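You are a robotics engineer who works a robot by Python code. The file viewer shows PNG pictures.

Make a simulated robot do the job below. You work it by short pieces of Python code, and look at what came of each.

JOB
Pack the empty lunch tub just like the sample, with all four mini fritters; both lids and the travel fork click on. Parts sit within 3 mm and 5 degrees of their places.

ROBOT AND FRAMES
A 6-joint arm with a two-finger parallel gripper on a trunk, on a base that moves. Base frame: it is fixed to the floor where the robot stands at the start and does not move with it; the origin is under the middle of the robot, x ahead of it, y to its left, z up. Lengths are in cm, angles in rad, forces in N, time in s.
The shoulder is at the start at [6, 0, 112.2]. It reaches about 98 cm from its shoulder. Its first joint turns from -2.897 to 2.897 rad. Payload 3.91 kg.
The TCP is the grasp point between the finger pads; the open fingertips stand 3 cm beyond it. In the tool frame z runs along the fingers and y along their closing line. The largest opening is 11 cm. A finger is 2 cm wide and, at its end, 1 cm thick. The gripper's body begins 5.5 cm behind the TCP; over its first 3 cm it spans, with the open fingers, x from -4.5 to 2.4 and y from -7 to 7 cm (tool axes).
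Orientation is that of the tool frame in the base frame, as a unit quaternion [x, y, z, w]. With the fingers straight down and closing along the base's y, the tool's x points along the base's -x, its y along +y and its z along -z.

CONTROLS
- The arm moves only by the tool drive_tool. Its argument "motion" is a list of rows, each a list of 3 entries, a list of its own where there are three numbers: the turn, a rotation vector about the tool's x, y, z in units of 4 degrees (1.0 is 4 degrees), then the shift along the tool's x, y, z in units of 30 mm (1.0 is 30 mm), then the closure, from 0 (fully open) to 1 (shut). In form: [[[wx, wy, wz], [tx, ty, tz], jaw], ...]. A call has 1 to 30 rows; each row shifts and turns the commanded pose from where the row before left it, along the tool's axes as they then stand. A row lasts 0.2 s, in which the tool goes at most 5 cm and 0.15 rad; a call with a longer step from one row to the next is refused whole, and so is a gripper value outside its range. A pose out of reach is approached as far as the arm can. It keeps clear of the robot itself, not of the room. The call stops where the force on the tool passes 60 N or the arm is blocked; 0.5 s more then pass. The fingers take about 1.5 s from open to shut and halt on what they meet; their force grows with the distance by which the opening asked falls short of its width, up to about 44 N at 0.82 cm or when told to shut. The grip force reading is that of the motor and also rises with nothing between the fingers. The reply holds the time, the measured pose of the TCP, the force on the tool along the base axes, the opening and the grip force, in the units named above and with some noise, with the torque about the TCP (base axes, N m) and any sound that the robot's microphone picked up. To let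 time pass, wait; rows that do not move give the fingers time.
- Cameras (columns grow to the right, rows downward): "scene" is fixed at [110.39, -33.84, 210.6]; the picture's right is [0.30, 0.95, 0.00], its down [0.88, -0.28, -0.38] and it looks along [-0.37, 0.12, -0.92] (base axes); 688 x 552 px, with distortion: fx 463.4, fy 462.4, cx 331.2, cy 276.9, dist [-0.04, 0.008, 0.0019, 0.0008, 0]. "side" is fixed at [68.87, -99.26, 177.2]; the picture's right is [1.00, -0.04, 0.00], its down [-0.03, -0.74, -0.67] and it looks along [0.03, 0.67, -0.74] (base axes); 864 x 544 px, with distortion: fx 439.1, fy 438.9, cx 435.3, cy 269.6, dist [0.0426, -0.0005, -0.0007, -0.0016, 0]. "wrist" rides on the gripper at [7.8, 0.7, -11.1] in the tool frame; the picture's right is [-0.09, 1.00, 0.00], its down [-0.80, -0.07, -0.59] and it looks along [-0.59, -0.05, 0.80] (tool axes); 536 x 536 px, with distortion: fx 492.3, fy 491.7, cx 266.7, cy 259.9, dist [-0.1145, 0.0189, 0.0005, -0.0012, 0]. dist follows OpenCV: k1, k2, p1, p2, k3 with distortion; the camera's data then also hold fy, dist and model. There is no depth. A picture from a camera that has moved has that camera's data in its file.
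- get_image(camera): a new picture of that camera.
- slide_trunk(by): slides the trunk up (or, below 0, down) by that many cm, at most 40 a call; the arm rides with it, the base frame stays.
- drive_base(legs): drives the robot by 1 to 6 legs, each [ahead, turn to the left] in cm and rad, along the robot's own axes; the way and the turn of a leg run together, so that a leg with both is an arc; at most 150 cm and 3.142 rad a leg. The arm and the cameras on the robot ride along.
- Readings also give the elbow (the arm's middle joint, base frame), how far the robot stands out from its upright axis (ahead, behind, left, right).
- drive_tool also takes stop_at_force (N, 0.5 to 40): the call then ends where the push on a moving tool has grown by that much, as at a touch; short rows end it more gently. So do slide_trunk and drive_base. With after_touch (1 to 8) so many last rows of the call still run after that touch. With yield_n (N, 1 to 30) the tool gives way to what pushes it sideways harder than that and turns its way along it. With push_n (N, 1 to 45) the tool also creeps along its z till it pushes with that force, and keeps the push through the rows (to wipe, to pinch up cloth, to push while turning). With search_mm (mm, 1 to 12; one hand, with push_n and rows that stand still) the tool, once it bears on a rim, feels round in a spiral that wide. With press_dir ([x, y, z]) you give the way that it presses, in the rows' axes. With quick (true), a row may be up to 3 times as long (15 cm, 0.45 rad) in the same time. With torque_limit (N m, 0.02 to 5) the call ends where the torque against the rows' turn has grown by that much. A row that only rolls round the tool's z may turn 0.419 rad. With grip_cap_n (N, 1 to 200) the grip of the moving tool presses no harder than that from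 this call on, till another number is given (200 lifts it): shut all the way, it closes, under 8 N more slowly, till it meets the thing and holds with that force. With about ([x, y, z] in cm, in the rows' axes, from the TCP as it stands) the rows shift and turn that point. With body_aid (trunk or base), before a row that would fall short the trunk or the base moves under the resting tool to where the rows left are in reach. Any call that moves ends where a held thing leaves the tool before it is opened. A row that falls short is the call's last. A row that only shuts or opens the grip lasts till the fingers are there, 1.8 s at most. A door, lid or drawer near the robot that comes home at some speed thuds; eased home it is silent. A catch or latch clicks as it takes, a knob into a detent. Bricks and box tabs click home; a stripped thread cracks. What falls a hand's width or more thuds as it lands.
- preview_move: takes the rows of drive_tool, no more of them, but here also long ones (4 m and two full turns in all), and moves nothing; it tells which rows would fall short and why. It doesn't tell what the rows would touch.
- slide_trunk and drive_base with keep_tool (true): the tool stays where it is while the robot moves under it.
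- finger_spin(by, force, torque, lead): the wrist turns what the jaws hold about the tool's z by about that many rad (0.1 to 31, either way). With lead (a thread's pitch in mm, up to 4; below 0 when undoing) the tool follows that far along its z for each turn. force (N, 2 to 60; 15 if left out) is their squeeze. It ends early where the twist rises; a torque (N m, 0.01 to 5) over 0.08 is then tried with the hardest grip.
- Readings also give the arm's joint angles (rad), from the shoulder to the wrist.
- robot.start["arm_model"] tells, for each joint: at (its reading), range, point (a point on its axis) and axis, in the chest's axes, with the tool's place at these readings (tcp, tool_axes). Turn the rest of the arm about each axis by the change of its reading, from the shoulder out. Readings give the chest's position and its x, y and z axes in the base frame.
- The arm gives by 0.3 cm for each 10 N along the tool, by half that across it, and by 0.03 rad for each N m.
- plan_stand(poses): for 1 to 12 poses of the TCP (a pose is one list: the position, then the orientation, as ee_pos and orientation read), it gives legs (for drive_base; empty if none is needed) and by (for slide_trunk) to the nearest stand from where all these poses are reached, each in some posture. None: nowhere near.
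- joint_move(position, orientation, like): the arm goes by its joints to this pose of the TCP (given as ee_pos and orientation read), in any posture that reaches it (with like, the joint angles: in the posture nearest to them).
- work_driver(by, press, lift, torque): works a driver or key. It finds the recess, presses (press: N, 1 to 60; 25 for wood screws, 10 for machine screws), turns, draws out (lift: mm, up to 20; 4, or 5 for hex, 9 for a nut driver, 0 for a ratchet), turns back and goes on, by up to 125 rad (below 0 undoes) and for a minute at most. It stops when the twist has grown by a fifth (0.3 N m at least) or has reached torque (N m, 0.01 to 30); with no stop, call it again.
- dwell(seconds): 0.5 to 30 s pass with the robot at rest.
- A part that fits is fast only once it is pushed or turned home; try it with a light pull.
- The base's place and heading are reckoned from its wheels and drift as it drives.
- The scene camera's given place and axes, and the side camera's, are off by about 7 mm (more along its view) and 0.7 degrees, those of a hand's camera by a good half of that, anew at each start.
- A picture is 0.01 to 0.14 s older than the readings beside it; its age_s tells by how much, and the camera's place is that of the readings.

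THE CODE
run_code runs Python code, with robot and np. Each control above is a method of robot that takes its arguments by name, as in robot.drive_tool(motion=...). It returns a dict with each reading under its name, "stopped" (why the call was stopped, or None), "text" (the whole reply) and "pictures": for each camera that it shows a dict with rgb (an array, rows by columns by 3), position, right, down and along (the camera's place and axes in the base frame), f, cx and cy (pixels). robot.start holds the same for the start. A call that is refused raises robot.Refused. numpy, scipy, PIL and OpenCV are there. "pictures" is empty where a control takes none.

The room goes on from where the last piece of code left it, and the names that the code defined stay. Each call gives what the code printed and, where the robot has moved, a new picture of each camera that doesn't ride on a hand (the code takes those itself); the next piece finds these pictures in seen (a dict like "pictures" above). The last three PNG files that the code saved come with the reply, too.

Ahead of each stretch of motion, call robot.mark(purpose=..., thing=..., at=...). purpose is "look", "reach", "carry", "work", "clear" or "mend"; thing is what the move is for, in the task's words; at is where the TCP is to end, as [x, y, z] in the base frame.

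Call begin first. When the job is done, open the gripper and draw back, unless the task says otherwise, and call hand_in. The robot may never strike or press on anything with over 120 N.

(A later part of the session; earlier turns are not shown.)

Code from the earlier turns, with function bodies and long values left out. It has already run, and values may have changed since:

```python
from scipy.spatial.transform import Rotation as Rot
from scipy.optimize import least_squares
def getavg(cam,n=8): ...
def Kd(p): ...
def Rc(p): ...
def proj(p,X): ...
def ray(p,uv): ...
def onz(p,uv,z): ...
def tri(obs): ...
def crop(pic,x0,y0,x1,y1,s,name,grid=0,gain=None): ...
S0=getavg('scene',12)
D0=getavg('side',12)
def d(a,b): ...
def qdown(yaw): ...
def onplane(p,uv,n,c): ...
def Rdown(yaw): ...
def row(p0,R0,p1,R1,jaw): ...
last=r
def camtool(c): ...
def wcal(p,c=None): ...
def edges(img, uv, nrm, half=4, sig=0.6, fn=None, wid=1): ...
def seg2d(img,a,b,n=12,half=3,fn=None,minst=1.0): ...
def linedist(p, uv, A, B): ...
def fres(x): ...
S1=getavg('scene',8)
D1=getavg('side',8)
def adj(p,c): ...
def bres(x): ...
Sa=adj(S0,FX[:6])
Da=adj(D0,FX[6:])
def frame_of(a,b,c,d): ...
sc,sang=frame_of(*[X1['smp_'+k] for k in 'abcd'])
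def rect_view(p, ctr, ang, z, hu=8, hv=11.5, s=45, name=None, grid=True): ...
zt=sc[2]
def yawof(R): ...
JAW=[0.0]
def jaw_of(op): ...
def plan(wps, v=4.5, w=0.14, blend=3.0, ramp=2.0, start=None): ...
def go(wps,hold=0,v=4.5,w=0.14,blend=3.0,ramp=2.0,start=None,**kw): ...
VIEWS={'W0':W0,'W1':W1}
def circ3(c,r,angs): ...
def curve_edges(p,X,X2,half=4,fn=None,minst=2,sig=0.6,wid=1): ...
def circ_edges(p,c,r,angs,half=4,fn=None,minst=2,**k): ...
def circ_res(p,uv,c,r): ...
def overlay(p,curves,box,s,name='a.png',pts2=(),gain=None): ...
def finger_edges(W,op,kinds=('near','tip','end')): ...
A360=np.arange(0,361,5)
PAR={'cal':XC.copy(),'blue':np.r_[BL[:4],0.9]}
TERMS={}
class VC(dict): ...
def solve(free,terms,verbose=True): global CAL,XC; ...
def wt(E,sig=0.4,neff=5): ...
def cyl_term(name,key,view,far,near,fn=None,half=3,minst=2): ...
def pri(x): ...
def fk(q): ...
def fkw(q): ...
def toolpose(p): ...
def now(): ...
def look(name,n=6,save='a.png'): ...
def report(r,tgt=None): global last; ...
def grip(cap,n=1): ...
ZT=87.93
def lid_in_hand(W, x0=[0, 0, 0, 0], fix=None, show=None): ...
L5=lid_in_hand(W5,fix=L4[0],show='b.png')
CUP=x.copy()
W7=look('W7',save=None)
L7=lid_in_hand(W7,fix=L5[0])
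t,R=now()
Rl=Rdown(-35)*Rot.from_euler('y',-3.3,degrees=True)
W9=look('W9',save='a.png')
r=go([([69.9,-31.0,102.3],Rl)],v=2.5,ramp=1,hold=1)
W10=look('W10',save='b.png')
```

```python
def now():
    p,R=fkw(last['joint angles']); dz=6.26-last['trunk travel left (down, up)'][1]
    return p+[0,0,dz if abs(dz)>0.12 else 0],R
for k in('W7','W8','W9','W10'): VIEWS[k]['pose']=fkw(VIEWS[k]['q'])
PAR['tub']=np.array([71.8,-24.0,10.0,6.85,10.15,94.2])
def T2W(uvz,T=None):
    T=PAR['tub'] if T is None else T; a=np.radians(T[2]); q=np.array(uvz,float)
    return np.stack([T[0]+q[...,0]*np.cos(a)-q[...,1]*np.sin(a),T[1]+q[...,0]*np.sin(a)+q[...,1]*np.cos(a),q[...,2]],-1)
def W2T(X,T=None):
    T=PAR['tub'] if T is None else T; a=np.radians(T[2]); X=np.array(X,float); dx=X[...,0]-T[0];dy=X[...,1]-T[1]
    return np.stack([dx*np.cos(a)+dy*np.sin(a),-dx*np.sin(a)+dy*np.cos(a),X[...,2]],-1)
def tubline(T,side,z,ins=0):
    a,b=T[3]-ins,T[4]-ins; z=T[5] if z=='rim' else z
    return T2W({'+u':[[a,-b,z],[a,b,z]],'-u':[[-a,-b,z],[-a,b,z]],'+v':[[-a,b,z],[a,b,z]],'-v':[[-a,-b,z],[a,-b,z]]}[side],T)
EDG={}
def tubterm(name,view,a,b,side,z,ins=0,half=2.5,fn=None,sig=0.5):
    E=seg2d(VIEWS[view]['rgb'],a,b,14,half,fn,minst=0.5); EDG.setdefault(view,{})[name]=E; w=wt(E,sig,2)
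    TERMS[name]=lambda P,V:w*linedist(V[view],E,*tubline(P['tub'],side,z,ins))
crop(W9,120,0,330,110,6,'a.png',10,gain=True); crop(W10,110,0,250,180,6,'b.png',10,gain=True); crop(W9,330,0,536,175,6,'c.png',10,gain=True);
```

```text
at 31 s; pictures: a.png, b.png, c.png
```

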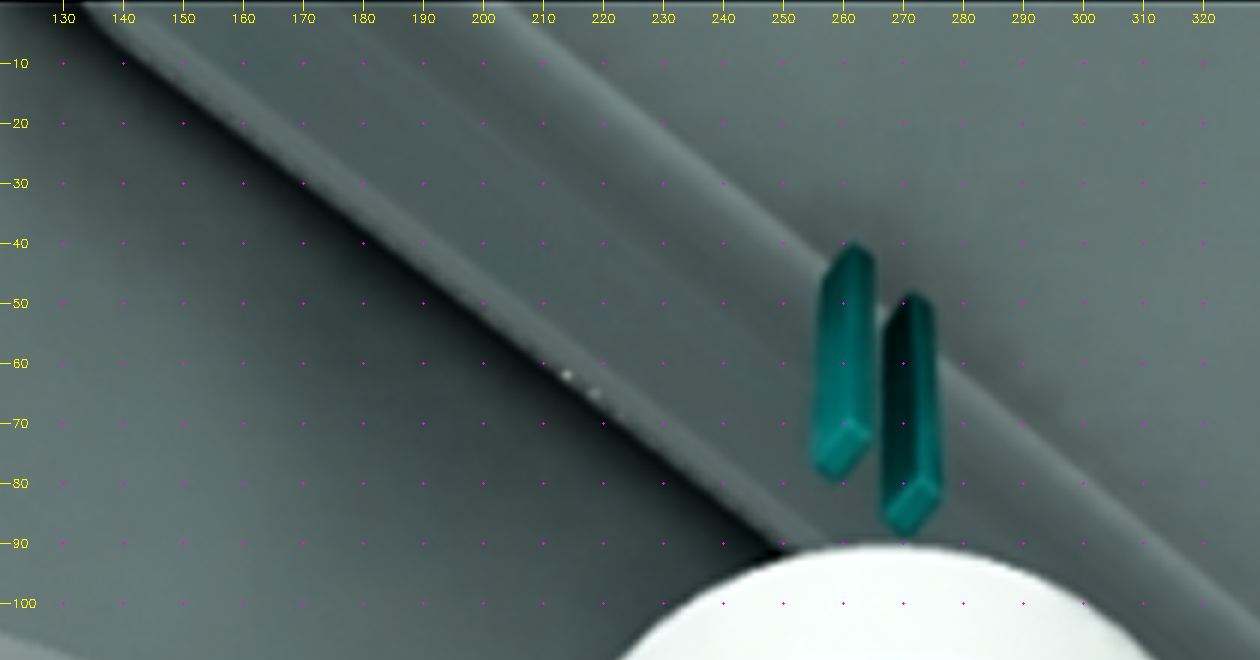

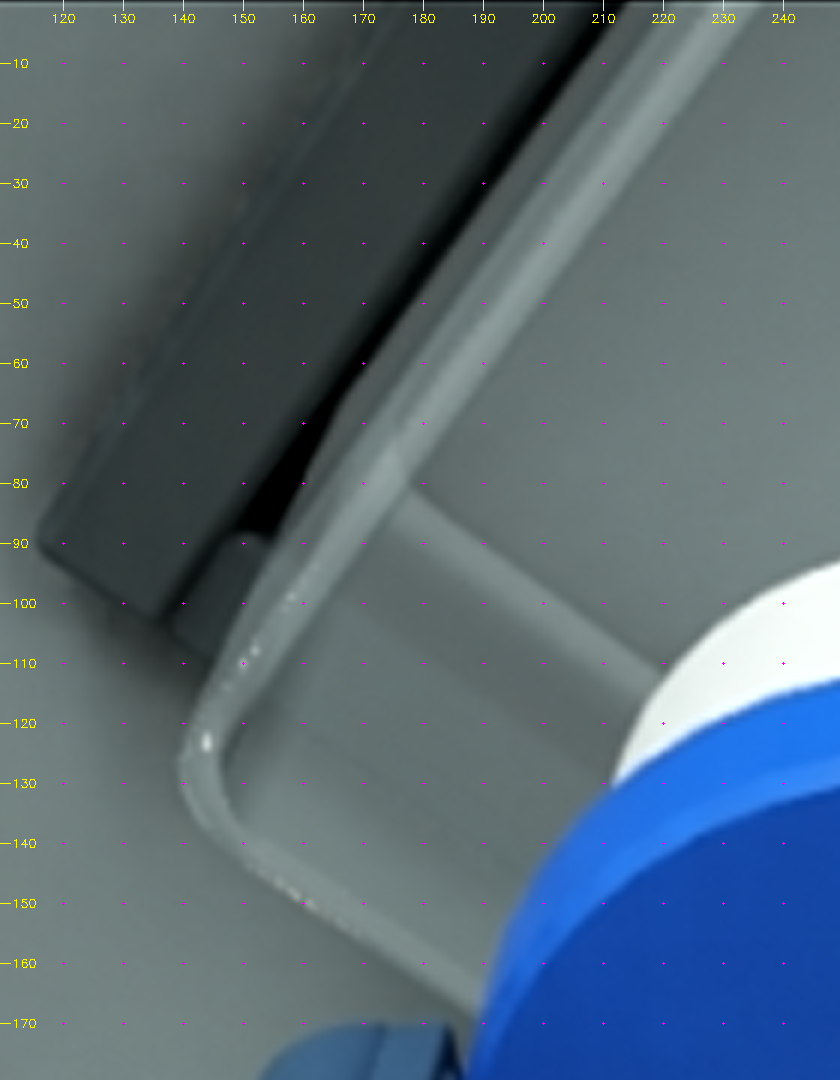

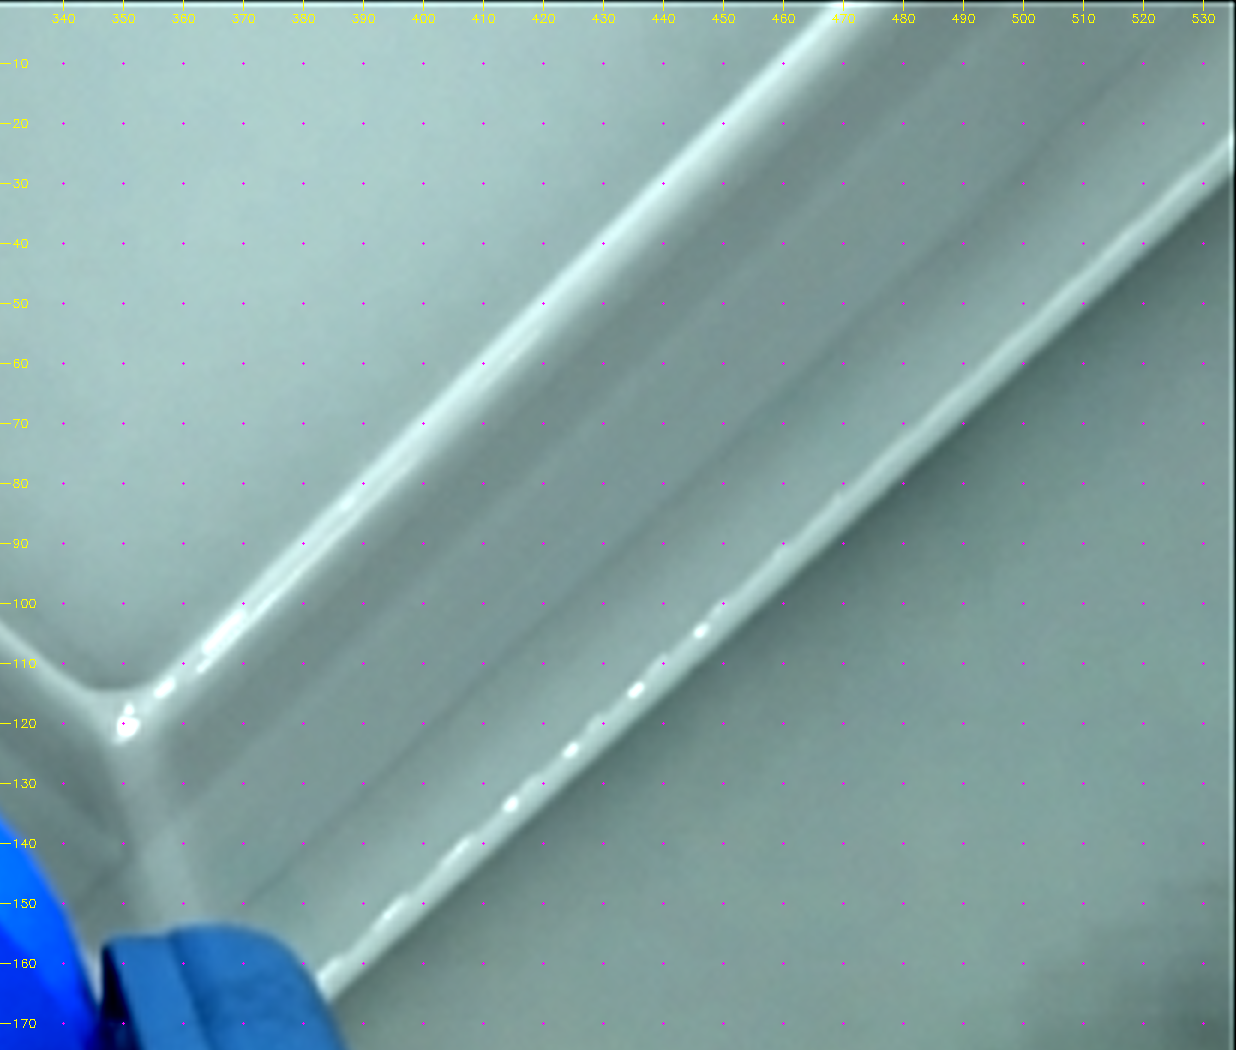

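```python
ZF=ZT+0.22
tubterm('t1','W9',(142,8.5),(243,86),'-v','rim'); tubterm('t2','W9',(392,159),(528,35.5),'+u','rim')
tubterm('t3','W10',(155,146.5),(185,166),'-v','rim'); tubterm('t4','W10',(318,255.5),(358,280),'-v','rim'); tubterm('t5','W10',(437,234),(528,161),'+u','rim')
tubterm('t6','W10',(180,77.5),(231,7),'-u','rim',0.2)
tubterm('t7','W9',(210,4),(250,37),'-v',ZF,0.2,sig=1); tubterm('t8','W9',(282,63),(335,100+0),'-v',ZF,0.2,half=4,sig=1); tubterm('t9','W9',(365,104),(458,10),'+u',ZF,0.2,sig=1)
tubterm('t10','W10',(182,83),(214,107),'-v',ZF,0.2,sig=1); tubterm('t11','W10',(394,173),(496,78),'+u',ZF,0.2,half=4,sig=1); tubterm('t12','W10',(170,60.5),(208,9),'-u',ZT,0,sig=1)
TERMS['tp']=lambda P,V:np.r_[(P['tub'][4]-10.15)/0.02]
TT=['t%d'%i for i in (1,2,3,4,5,6,7,9,10,11,12)]
solve(['tub'],TT+['tp'])
def tubcurves(T=None):
    T=PAR['tub'] if T is None else T; out=[]
    for z,ins in(('rim',0),('rim',0.2),(ZF,0.2)):
        for s_ in('+u','-u','+v','-v'):
            A,B=tubline(T,s_,z,ins); out.append(A+np.linspace(0,1,40)[:,None]*(B-A))
    return out
def vis(p,curves):
    out=[]
    for X in curves:
        Y=(X-p['position'])@Rc(p).T; m=(Y[:,2]>1)&(np.hypot(Y[:,0],Y[:,1])<0.95*Y[:,2])
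        if m.sum()>1: out.append(X[m])
    return out
for k,n in(('W9','a.png'),('W10','b.png')):
    p=wcal(VIEWS[k]); overlay(p,vis(p,tubcurves()),(0,0,536,340),2.4,n)
print('end ribs',W2T(onz(wcal(W9),[(258.5,80),(261.5,69),(270,89),(273.5,78.5)],93.3)).round(2), W2T(onz(wcal(W9),[(262,40),(271.5,48)],ZF)).round(2))
print('far ribs',W2T(onz(wcal(W10),[(502,70),(513,60)],ZF)).round(2))
print('ring',W2T(onz(wcal(W10),[(289,0),(326,27),(368,0)],ZF+0.4)).round(2))
```

```text
tub [ 71.627 -24.035  10.259   6.846  10.15   94.725] +- [0.026 0.029 0.143 0.015 0.02  0.044]
{'t1': 1.03, 't2': 1.04, 't3': 0.42, 't4': 0.04, 't5': 0.8, 't6': 0.07, 't7': 0.53, 't9': 0.09, 't10': 0.72, 't11': 0.51, 't12': 0.02, 'tp': 0.0}
end ribs [[ -0.12 -10.    93.3 ]
 [ -0.33  -9.52  93.3 ]
 [  0.57 -10.    93.3 ]
 [  0.37  -9.52  93.3 ]] [[-0.27 -9.59 88.15]
 [ 0.4  -9.6  88.15]]
far ribs [[ 6.42  1.34 88.15]
 [ 6.42  2.05 88.15]]
ring [[-4.2  -3.23 88.55]
 [-2.07 -3.04 88.55]
 [-1.42 -0.88 88.55]]
at 31 s; pictures: a.png, b.png
```

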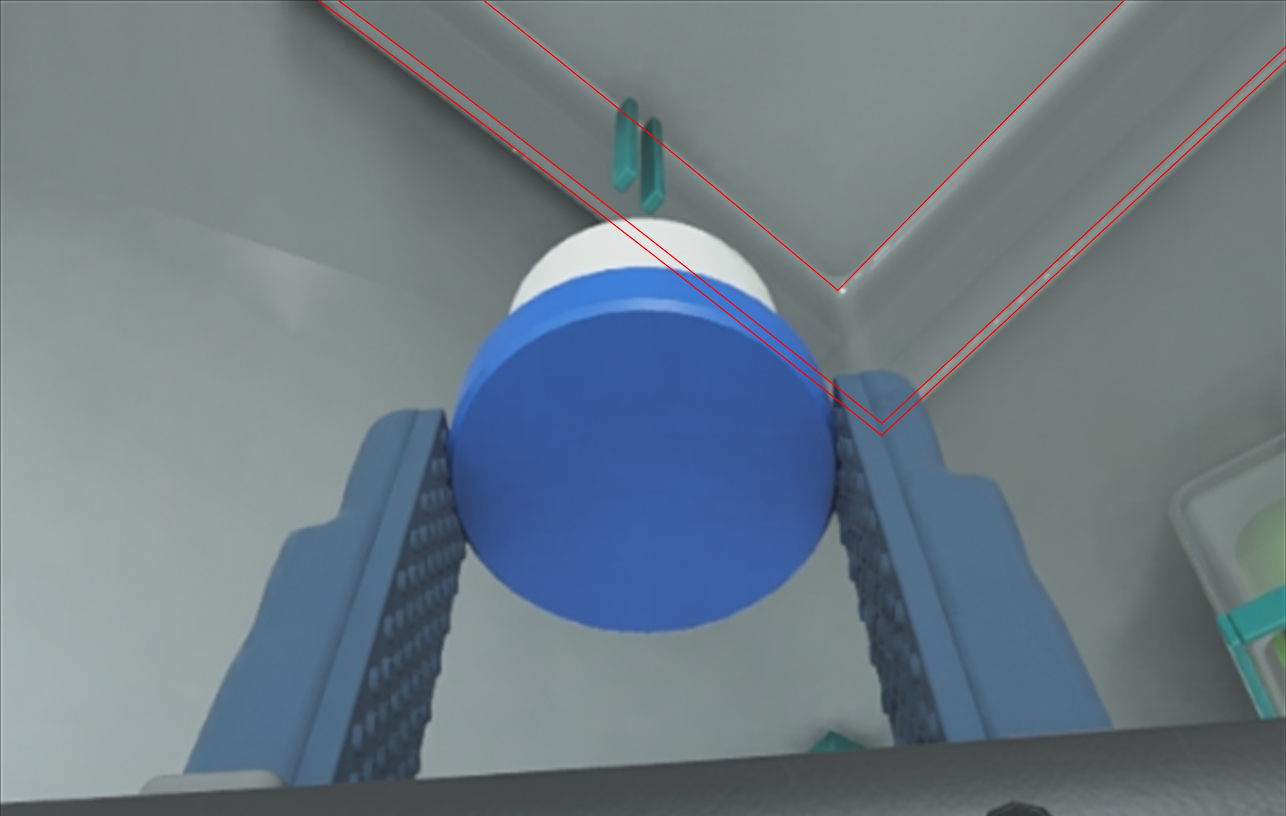

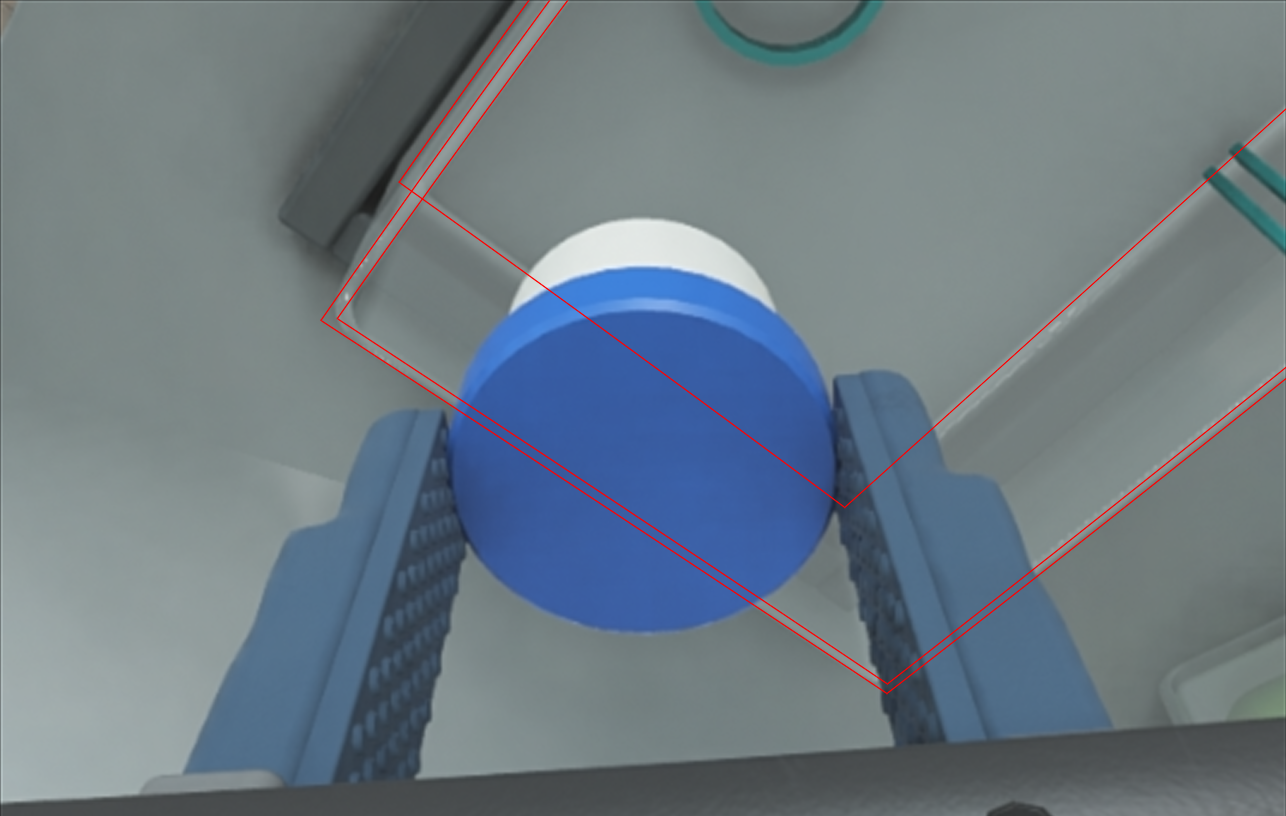

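```python
PAR['fil']=np.array([0.3])
def floorterm(name,view,side):
    E=EDG[view][name]; w=wt(E,0.7,2)
    TERMS[name]=lambda P,V:w*linedist(V[view],E,*tubline(P['tub'],side,ZF,P['fil'][0]))
floorterm('t7','W9','-v');floorterm('t9','W9','+u');floorterm('t10','W10','-v');floorterm('t11','W10','+u')
PAR['rib']=np.array([93.3])
TERMS['rb']=lambda P,V:np.r_[(proj(V['W9'],T2W([0,-P['tub'][4]+0.2+0.22,P['rib'][0]],P['tub']))[0]-[265.4,79.0])/0.5]
solve(['tub','fil','rib'],TT+['tp','rb'])
p=wcal(W10); E=circ_edges(p,T2W([-3.45,-1.45,ZF+0.4]),2.0,np.arange(-100,30,5),4)
s=least_squares(lambda c:circ_res(p,E,T2W([c[0],c[1],ZF+0.4]),c[2]),[-3.4,-1.4,2.0],loss='soft_l1'); print('ring',s.x,np.std(s.fun))
# sample: lid outline and circles from the fixed cameras
S0b=dict(Sa); S0b['rgb']=(S0['rgb']*12+S1['rgb']*8)/20; D0b=dict(Da); D0b['rgb']=(D0['rgb']*12+D1['rgb']*8)/20
TS=np.array([sc[0],sc[1],np.degrees(sang)-90,7.4,10.75,zt])
teal=[1,-.5,-.5]
for it in range(2):
    Es={}
    for s_,sg in(('+u',1),('-u',-1),('+v',-1),('-v',1)):
        A,B=tubline(TS,s_,'rim'); X=A+np.linspace(.08,.92,30)[:,None]*(B-A); Es[s_]=curve_edges(S0b,X,X+sg*(B-A)*.01,3,fn=teal,minst=1)
    s=least_squares(lambda x:np.concatenate([linedist(S0b,Es[k],*tubline(np.r_[x,zt-0.2],k,'rim')) for k in Es]),TS[:5],loss='soft_l1'); TS[:5]=s.x
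print('sample',TS,np.std(s.fun),[len(Es[k]) for k in Es])
def sfit(c,r,aS,aD,fn):
    x=np.r_[c,r]
    for it in range(2):
        Ea=circ_edges(S0b,T2W(x[:3],TS),x[3],np.array(aS)+TS[2],2.5,fn=fn,minst=1); Eb=circ_edges(D0b,T2W(x[:3],TS),x[3],np.array(aD)+TS[2],2.5,fn=fn,minst=1) if len(aD) else []
        s=least_squares(lambda x:np.r_[circ_res(S0b,Ea,T2W(x[:3],TS),x[3]),circ_res(D0b,Eb,T2W(x[:3],TS),x[3]) if len(Eb) else [],(x[2]-c[2])/0.5],x,loss='soft_l1'); x=s.x
    return x.round(2),round(np.std(s.fun),2)
print('cup',sfit([-3.35,-6.6,zt-2.3],2.6,np.arange(50,320,8),np.arange(120,270,8),[.6,.4,-1]))
print('frit+',sfit([3.3,6.1,zt-3.6],2.7,np.r_[-150:150:8],np.arange(90,240,8),[-1,0,1]))
print('frit-',sfit([-3.3,6.1,zt-3.6],2.7,np.r_[45:305:8],[],[-1,0,1]))
print('egg',sfit([-3.3,-1.3,zt-3.8],2.0,np.r_[100:290:8],[],None))
```

```text
tub [ 71.814 -24.195  10.191   6.963  10.15   94.348] +- [0.036 0.036 0.132 0.021 0.02  0.068]
fil [0.492] +- [0.04]
rib [92.881] +- [0.136]
{'t1': 0.12, 't2': 0.31, 't3': 0.22, 't4': 0.17, 't5': 0.28, 't6': 0.06, 't7': 0.2, 't9': 0.31, 't10': 0.06, 't11': 0.55, 't12': 0.22, 'tp': 0.0, 'rb': 1.92}
ring [-3.46785419 -1.31039356  1.98442436] 0.09968579837044951
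sample [102.13496025 -22.12622762 -95.03165113   7.61503426  10.92264187  94.44030515] 0.05632965682380504 [30, 30, 30, 30]
cup (array([-3.46, -6.63, 92.02,  2.54]), np.float64(0.25))
frit+ (array([ 3.36,  6.24, 91.17,  2.66]), np.float64(0.22))
frit- (array([-3.23,  6.25, 90.84,  2.69]), np.float64(0.21))
egg (array([-3.62, -1.42, 90.64,  2.04]), np.float64(0.26))
at 31 s; pictures: none, as the robot has not moved
```

```python
TERMS['tp']=lambda P,V:np.r_[(P['tub'][4]-10.25)/0.02]
solve(['tub','fil','rib'],TT+['tp','rb'])
def finger_pts(op):
    P=[]
    for s_ in(-1,1):
        for z0,z1,th in((0.3,3.0,1.0),(-4.2,0.3,1.45)):
            for z in np.linspace(z0,z1,25):
                for x in np.linspace(-1,1,5):
                    for y in(0,th/2,th): P.append([x,s_*(op/2+y),z])
    return np.array(P)
def wallclear(p,R,op):
    T=PAR['tub']; Q=W2T(np.array(p)+R.apply(finger_pts(op))); Q=Q[Q[:,2]<T[5]+0.05]; a,b=T[3]-.2,T[4]-.2
    if len(Q)==0: return None
    return dict(um=round(float((Q[:,0]+a).min()),2),up=round(float((a-Q[:,0]).min()),2),vm=round(float((Q[:,1]+b).min()),2),vp=round(float((b-Q[:,1]).min()),2),z=round(float(Q[:,2].min()-ZF),2))
L=lid_in_hand(W10,fix=L5[0])[0]; print(L)
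n=Rot.from_euler('y',L[3],degrees=True).apply([0,0,1]); cb=L[:3]+n*3.97
for th in(38,40,42,45):
  for lean in (0,2,3):
    psi=PAR['tub'][2]-th
    R=Rdown(psi)*Rot.from_euler('x',lean,degrees=True)*Rot.from_euler('y',-L[3],degrees=True)
    p=T2W([-3.42,-6.6,ZF+0.04*lean])-R.apply(cb); print(th,lean,p.round(2),wallclear(p,R,5.08),wallclear(p,R,5.5))
```

```text
tub [ 71.796 -24.096  10.191   6.963  10.25   94.348] +- [0.036 0.036 0.132 0.021 0.02  0.068]
fil [0.492] +- [0.04]
rib [92.881] +- [0.136]
{'t1': 0.12, 't2': 0.31, 't3': 0.22, 't4': 0.17, 't5': 0.28, 't6': 0.06, 't7': 0.2, 't9': 0.31, 't10': 0.06, 't11': 0.55, 't12': 0.22, 'tp': 0.0, 'rb': 1.92}
[ 0.02650162 -0.00318534  2.18822164  4.04085097  2.56989561  0.95934882]
38 0 [ 69.49 -31.14  94.3 ] {'um': -0.0, 'up': 7.02, 'vm': -0.24, 'vp': 12.81, 'z': 3.09} {'um': -0.13, 'up': 6.89, 'vm': -0.41, 'vp': 12.64, 'z': 3.09}
38 2 [ 69.59 -30.95  94.38] {'um': 0.14, 'up': 6.9, 'vm': -0.08, 'vp': 12.64, 'z': 3.05} {'um': 0.01, 'up': 6.77, 'vm': -0.24, 'vp': 12.47, 'z': 3.04}
38 3 [ 69.64 -30.85  94.42] {'um': 0.21, 'up': 6.84, 'vm': 0.01, 'vp': 12.56, 'z': 3.02} {'um': 0.08, 'up': 6.71, 'vm': -0.03, 'vp': 12.38, 'z': 3.01}
40 0 [ 69.49 -31.13  94.3 ] {'um': -0.09, 'up': 6.93, 'vm': -0.18, 'vp': 12.86, 'z': 3.09} {'um': -0.22, 'up': 6.8, 'vm': -0.34, 'vp': 12.7, 'z': 3.09}
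40 2 [ 69.6  -30.94  94.38] {'um': 0.06, 'up': 6.8, 'vm': -0.02, 'vp': 12.7, 'z': 3.05} {'um': -0.07, 'up': 6.67, 'vm': -0.18, 'vp': 12.54, 'z': 3.04}
40 3 [ 69.65 -30.85  94.42] {'um': 0.13, 'up': 6.74, 'vm': 0.07, 'vp': 12.62, 'z': 3.02} {'um': -0.0, 'up': 6.6, 'vm': 0.02, 'vp': 12.44, 'z': 3.01}
42 0 [ 69.49 -31.13  94.3 ] {'um': -0.16, 'up': 6.85, 'vm': -0.11, 'vp': 12.93, 'z': 3.09} {'um': -0.31, 'up': 6.71, 'vm': -0.26, 'vp': 12.77, 'z': 3.09}
42 2 [ 69.6  -30.94  94.38] {'um': -0.01, 'up': 6.71, 'vm': 0.05, 'vp': 12.77, 'z': 3.05} {'um': -0.15, 'up': 6.57, 'vm': -0.11, 'vp': 12.61, 'z': 3.04}
42 3 [ 69.66 -30.85  94.42] {'um': 0.06, 'up': 6.65, 'vm': 0.13, 'vp': 12.69, 'z': 3.02} {'um': -0.08, 'up': 6.5, 'vm': 0.07, 'vp': 12.52, 'z': 3.01}
45 0 [ 69.5  -31.12  94.3 ] {'um': -0.28, 'up': 6.73, 'vm': 0.0, 'vp': 13.03, 'z': 3.09} {'um': -0.42, 'up': 6.58, 'vm': -0.15, 'vp': 12.88, 'z': 3.09}
45 2 [ 69.62 -30.95  94.38] {'um': -0.12, 'up': 6.59, 'vm': 0.15, 'vp': 12.88, 'z': 3.05} {'um': -0.27, 'up': 6.44, 'vm': 0.0, 'vp': 12.73, 'z': 3.04}
45 3 [ 69.68 -30.86  94.42] {'um': -0.04, 'up': 6.51, 'vm': 0.22, 'vp': 12.8, 'z': 3.02} {'um': -0.19, 'up': 6.37, 'vm': 0.16, 'vp': 12.64, 'z': 3.01}
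at 31 s; pictures: none, as the robot has not moved
```

```python
R=Rdown(PAR['tub'][2]-40)*Rot.from_euler('x',3,degrees=True)*Rot.from_euler('y',-L[3]+0.5,degrees=True)
pf=T2W([-3.40,-6.58,ZF+0.12])-R.apply(cb); Rf=R
inw=T2W([1,1,0])-T2W([0,0,0])
r=go([(pf+inw*0.2+[0,0,3.6],Rf)],v=1.8,ramp=1)
r=go([(pf+inw*0.1+[0,0,1.0],Rf),(pf+[0,0,0.1],Rf),(pf+[0,0,-0.5],Rf)],v=0.35,ramp=0,blend=0,stop_at_force=3)
t,R=now(); print(W2T(t+R.apply(cb)),wallclear(t,R,5.08))
W11=look('W11',save=None); p=wcal(W11); overlay(p,vis(p,tubcurves()),(0,0,536,340),2.4,'a.png');
```

```text
t 32.7 stop: None | p [ 69.75 -30.62  98.02] yaw -29.30 lean [ 1.62 -4.02] | F [-0.2, 0.9, -0.1] T [-0.02, -0.01, -0.03] open 5.06 grip 43.8
    err [-0.12 -0.    0.  ] [ 0.33 -0.01  0.34] ee-fk [ 0.22 -0.08  0.1 ] cam-fk [-0.07 -0.08  0.01] [-0.12  0.07 -0.01] trunk 6.2
t 35.7 stop: stopped in row 12: the force on the tool changed by as much as was asked; the commanded pose now lies on the row's line, as far along as the tool got | p [ 69.87 -30.89  94.43] yaw -29.85 lean [ 1.45 -4.49] | F [-0.3, -0.9, 1.0] T [0.0, -0.02, -0.03] open 5.06 grip 43.4
    err [ 0.16 -0.04  0.52] [-0.13  0.12 -0.24] ee-fk [ 0.12 -0.04 -0.03] cam-fk [-0.06  0.15  0.13] [0.1  0.04 0.08] trunk 6.3
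   >> stopped in row 12: the force on the tool changed by as much as was asked; the commanded pose now lies on the row's line, as far along as the tool got
[-3.26788501 -6.65454507 88.28873082] {'um': 0.33, 'up': 6.52, 'vm': 0.12, 'vp': 12.71, 'z': 3.04}
at 36 s; pictures: scene, side, a.png
```

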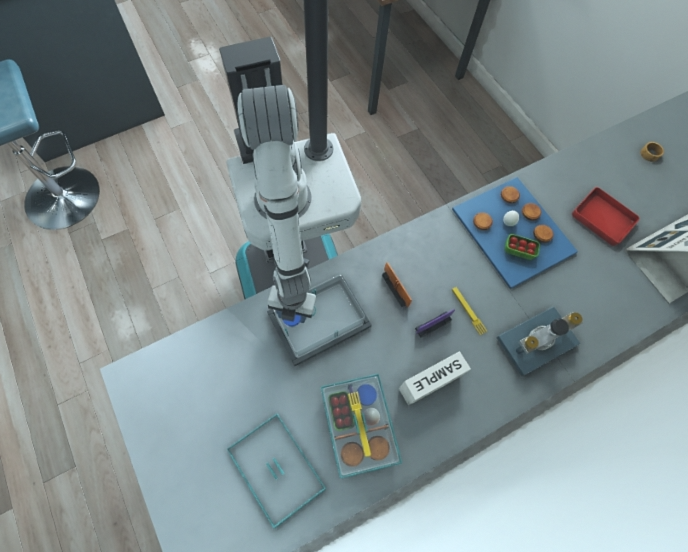

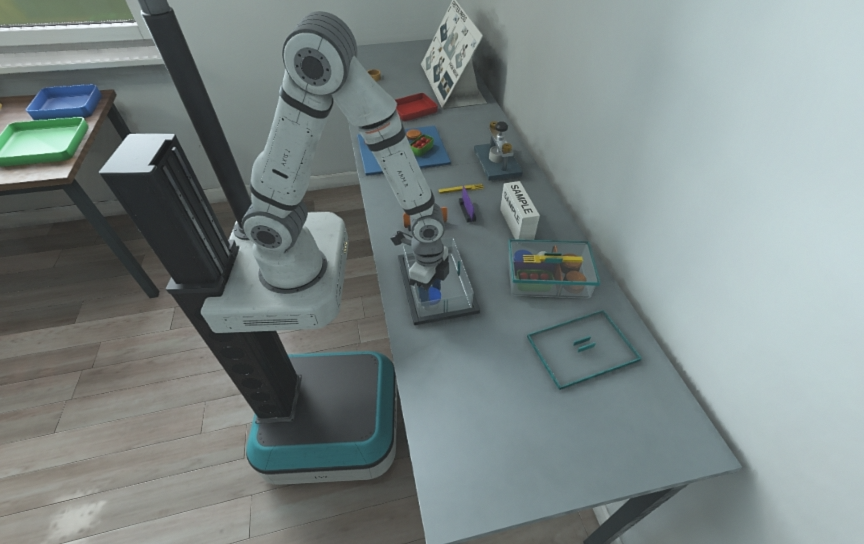

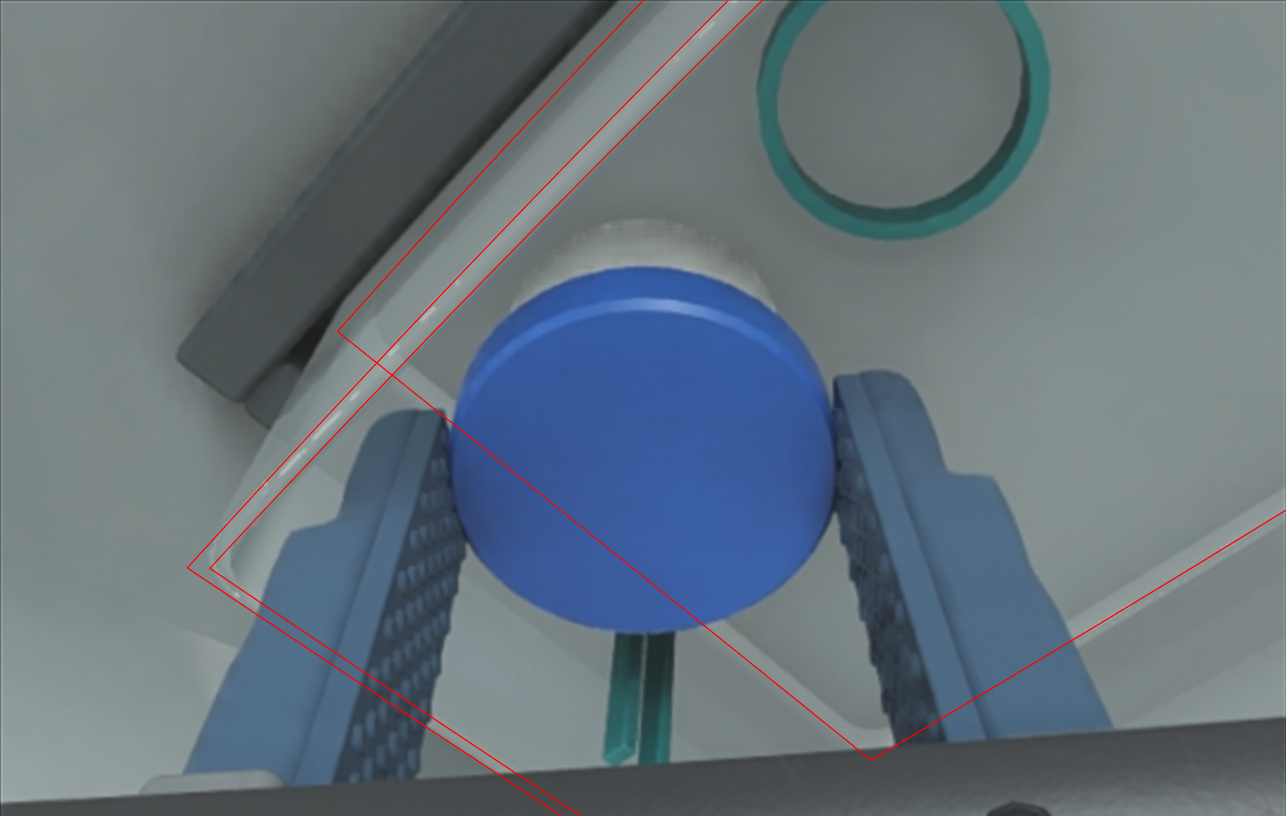

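```python
def release(op,n=1):
    r=robot.drive_tool(motion=[[[0,0,0],[0,0,0],jaw_of(op)]]*n); JAW[0]=jaw_of(op); report(r); return r
def dT(u,v,z=0): return T2W([u,v,z])-T2W([0,0,0])
t,R=now()
r=go([(t+dT(-0.14,0.03,0.03),None)],v=0.2,ramp=0)
t,R=now(); print(W2T(t+R.apply(cb)),wallclear(t,R,5.55))
robot.mark(purpose='clear',thing='sauce cup with its lid',at=list(map(float,t+[0,0,8])))
r=release(5.55)
W12=look('W12',save='b.png')
t,R=now()
robot.mark(purpose='reach',thing='first mini fritter',at=[57.5,31.5,92.3])
r=go([(t+dT(0.12,0.15,5),None,5.6),(t+dT(0.3,2,11),None,5.8),([57.3,30.5,104],Rdown(60),7.5)],blend=3)
W13=look('W13',save='a.png')
```

```text
t 36.1 stop: None | p [ 69.75 -30.8   94.49] yaw -29.73 lean [ 1.58 -4.5 ] | F [0.5, -0.5, 0.1] T [-0.02, -0.03, 0.01] open 5.06 grip 42.5
    err [0.02 0.09 0.03] [-0.02 -0.12  0.12] ee-fk [ 0.04 -0.1  -0.13] cam-fk [-0.05 -0.07  0.01] [ 0.06  0.16 -0.16] trunk 6.3
[-3.35681427 -6.5484075  88.34417661] {'um': 0.08, 'up': 6.48, 'vm': 0.04, 'vp': 12.41, 'z': 3.08}
t 36.9 stop: None | p [ 69.73 -30.8   94.49] yaw -29.73 lean [ 1.52 -4.51] | F [0.4, -0.7, 0.4] T [0.0, 0.0, -0.02] open 5.56 grip 0.0
     ee-fk [ 0.07 -0.1  -0.15] cam-fk [-0.03 -0.08 -0.02] [ 0.07  0.17 -0.15] trunk 6.3
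   >> mean force: [-0.07, -0.01, 0.57]
t 41.3 stop: None | p [ 57.04  30.46 104.02] yaw 60.16 lean [0.26 0.24] | F [-0.1, -0.1, -0.1] T [0.02, -0.01, 0.01] open 7.56 grip 0.0
    err [-0.26 -0.04  0.02] [ 0.24 -0.26  0.16] ee-fk [ 0.11 -0.13  0.06] cam-fk [-0.06 -0.08 -0.04] [-0.19  0.02  0.  ] trunk 6.3
at 41 s; pictures: scene, side, b.png, a.png
```

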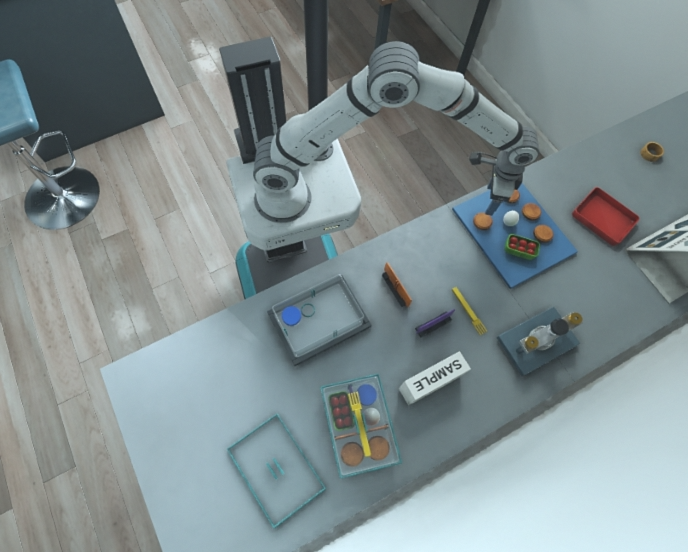

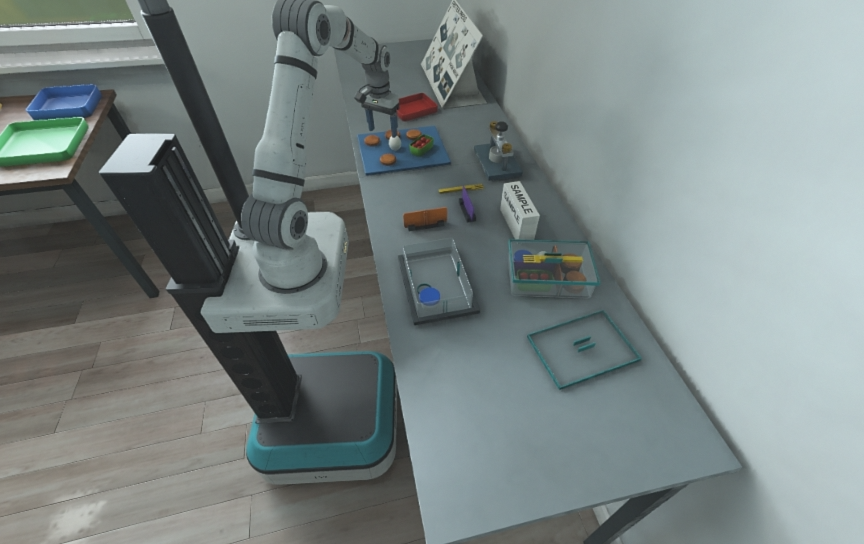

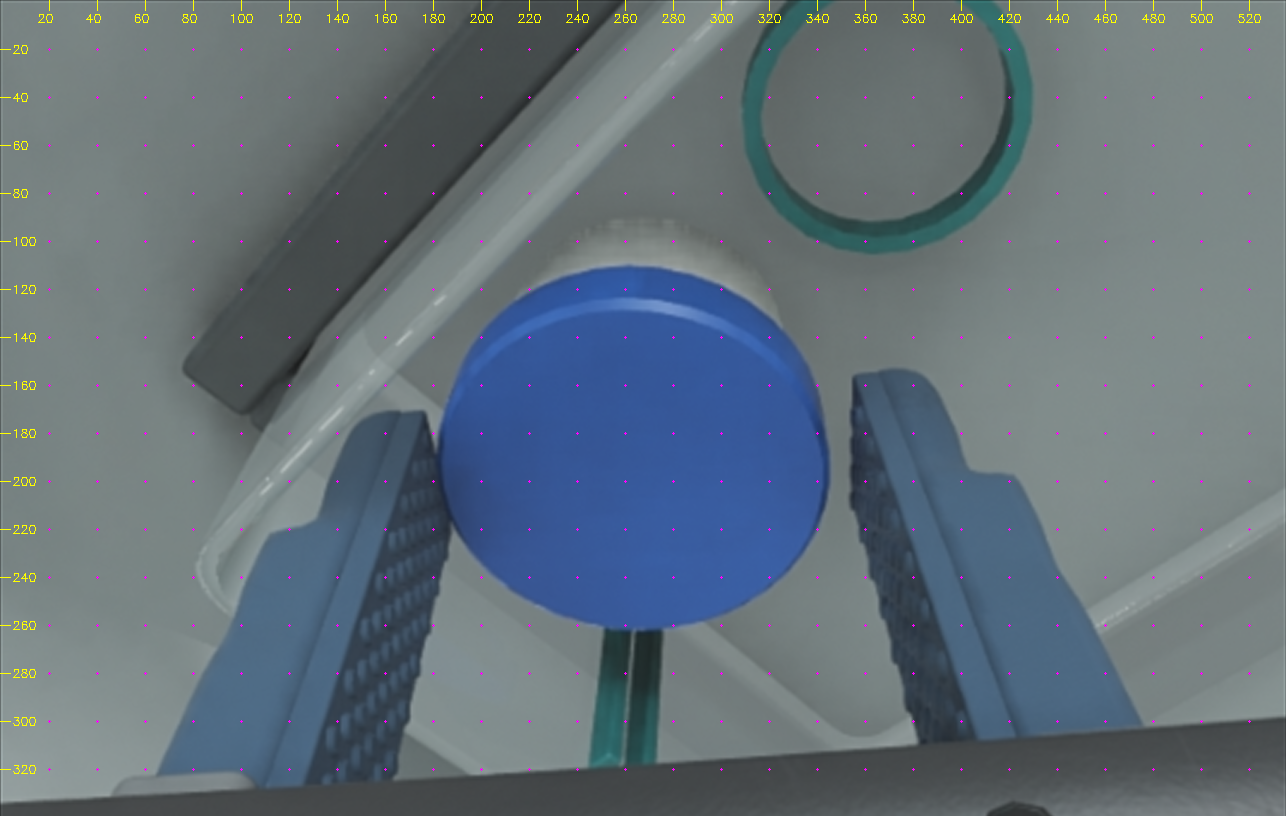

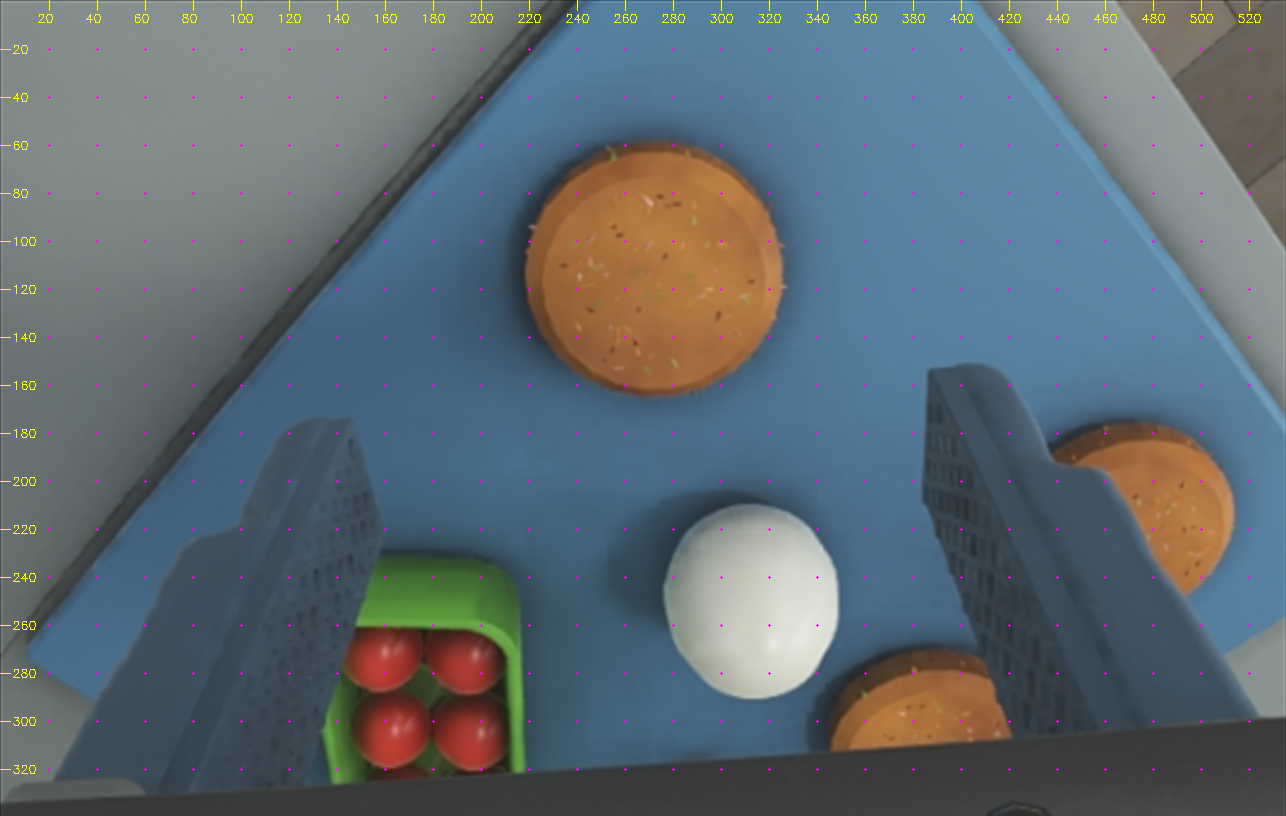

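```python
FN=[-1,0,1]
PAR['f1']=np.r_[onz(wcal(W13),[272,114],90.2)[0],2.68,0.9]
TERMS['f1p']=lambda P,V:np.r_[(P['f1'][2]-90.2)/0.5,(P['f1'][4]-0.9)/0.3]
for it in range(2):
    e1=cyl_term('f1a','f1','W13',np.arange(-30,150,5),np.arange(170,310,5),FN,half=4); solve(['f1'],['f1a','f1p'],it)
x=PAR['f1']
r=go([([x[0],x[1],96.0],Rdown(50),7.0)],v=3,ramp=1)
W14=look('W14',save=None)
for it in range(3):
    e2=cyl_term('f1b','f1','W14',np.arange(-40,140,5),np.arange(160,300,5),FN,half=6-it); solve(['f1'],['f1a','f1b','f1p'],it==2)
x=PAR['f1'];cv=[circ3(x[:3],x[3],A360),circ3(x[:3]-[0,0,x[4]],x[3],A360)]
overlay(wcal(W14),cv,(0,0,536,340),2.4,'a.png',e2); crop(W14,180,50,360,230,6,'b.png',10)
```

```text
f1 [57.774 31.948 90.201  2.8    0.909] +- [0.105 0.159 0.499 0.059 0.187]
{'f1a': 0.28, 'f1p': 0.02}
t 42.7 stop: None | p [57.86 31.93 95.85] yaw 49.80 lean [-0.39  0.  ] | F [-0.2, 0.0, 0.2] T [0.0, -0.03, -0.01] open 6.96 grip 0.1
    err [ 0.08 -0.01 -0.15] [ 0.    0.39 -0.2 ] ee-fk [ 0.12 -0.06  0.04] cam-fk [ 0.02 -0.08 -0.03] [-0.21 -0.1  -0.01] trunk 6.3
f1 [57.782 31.89  90.206  2.805  0.872] +- [0.039 0.044 0.134 0.024 0.124]
{'f1a': 0.58, 'f1b': 0.49, 'f1p': 0.07}
at 43 s; pictures: scene, side, a.png, b.png
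```

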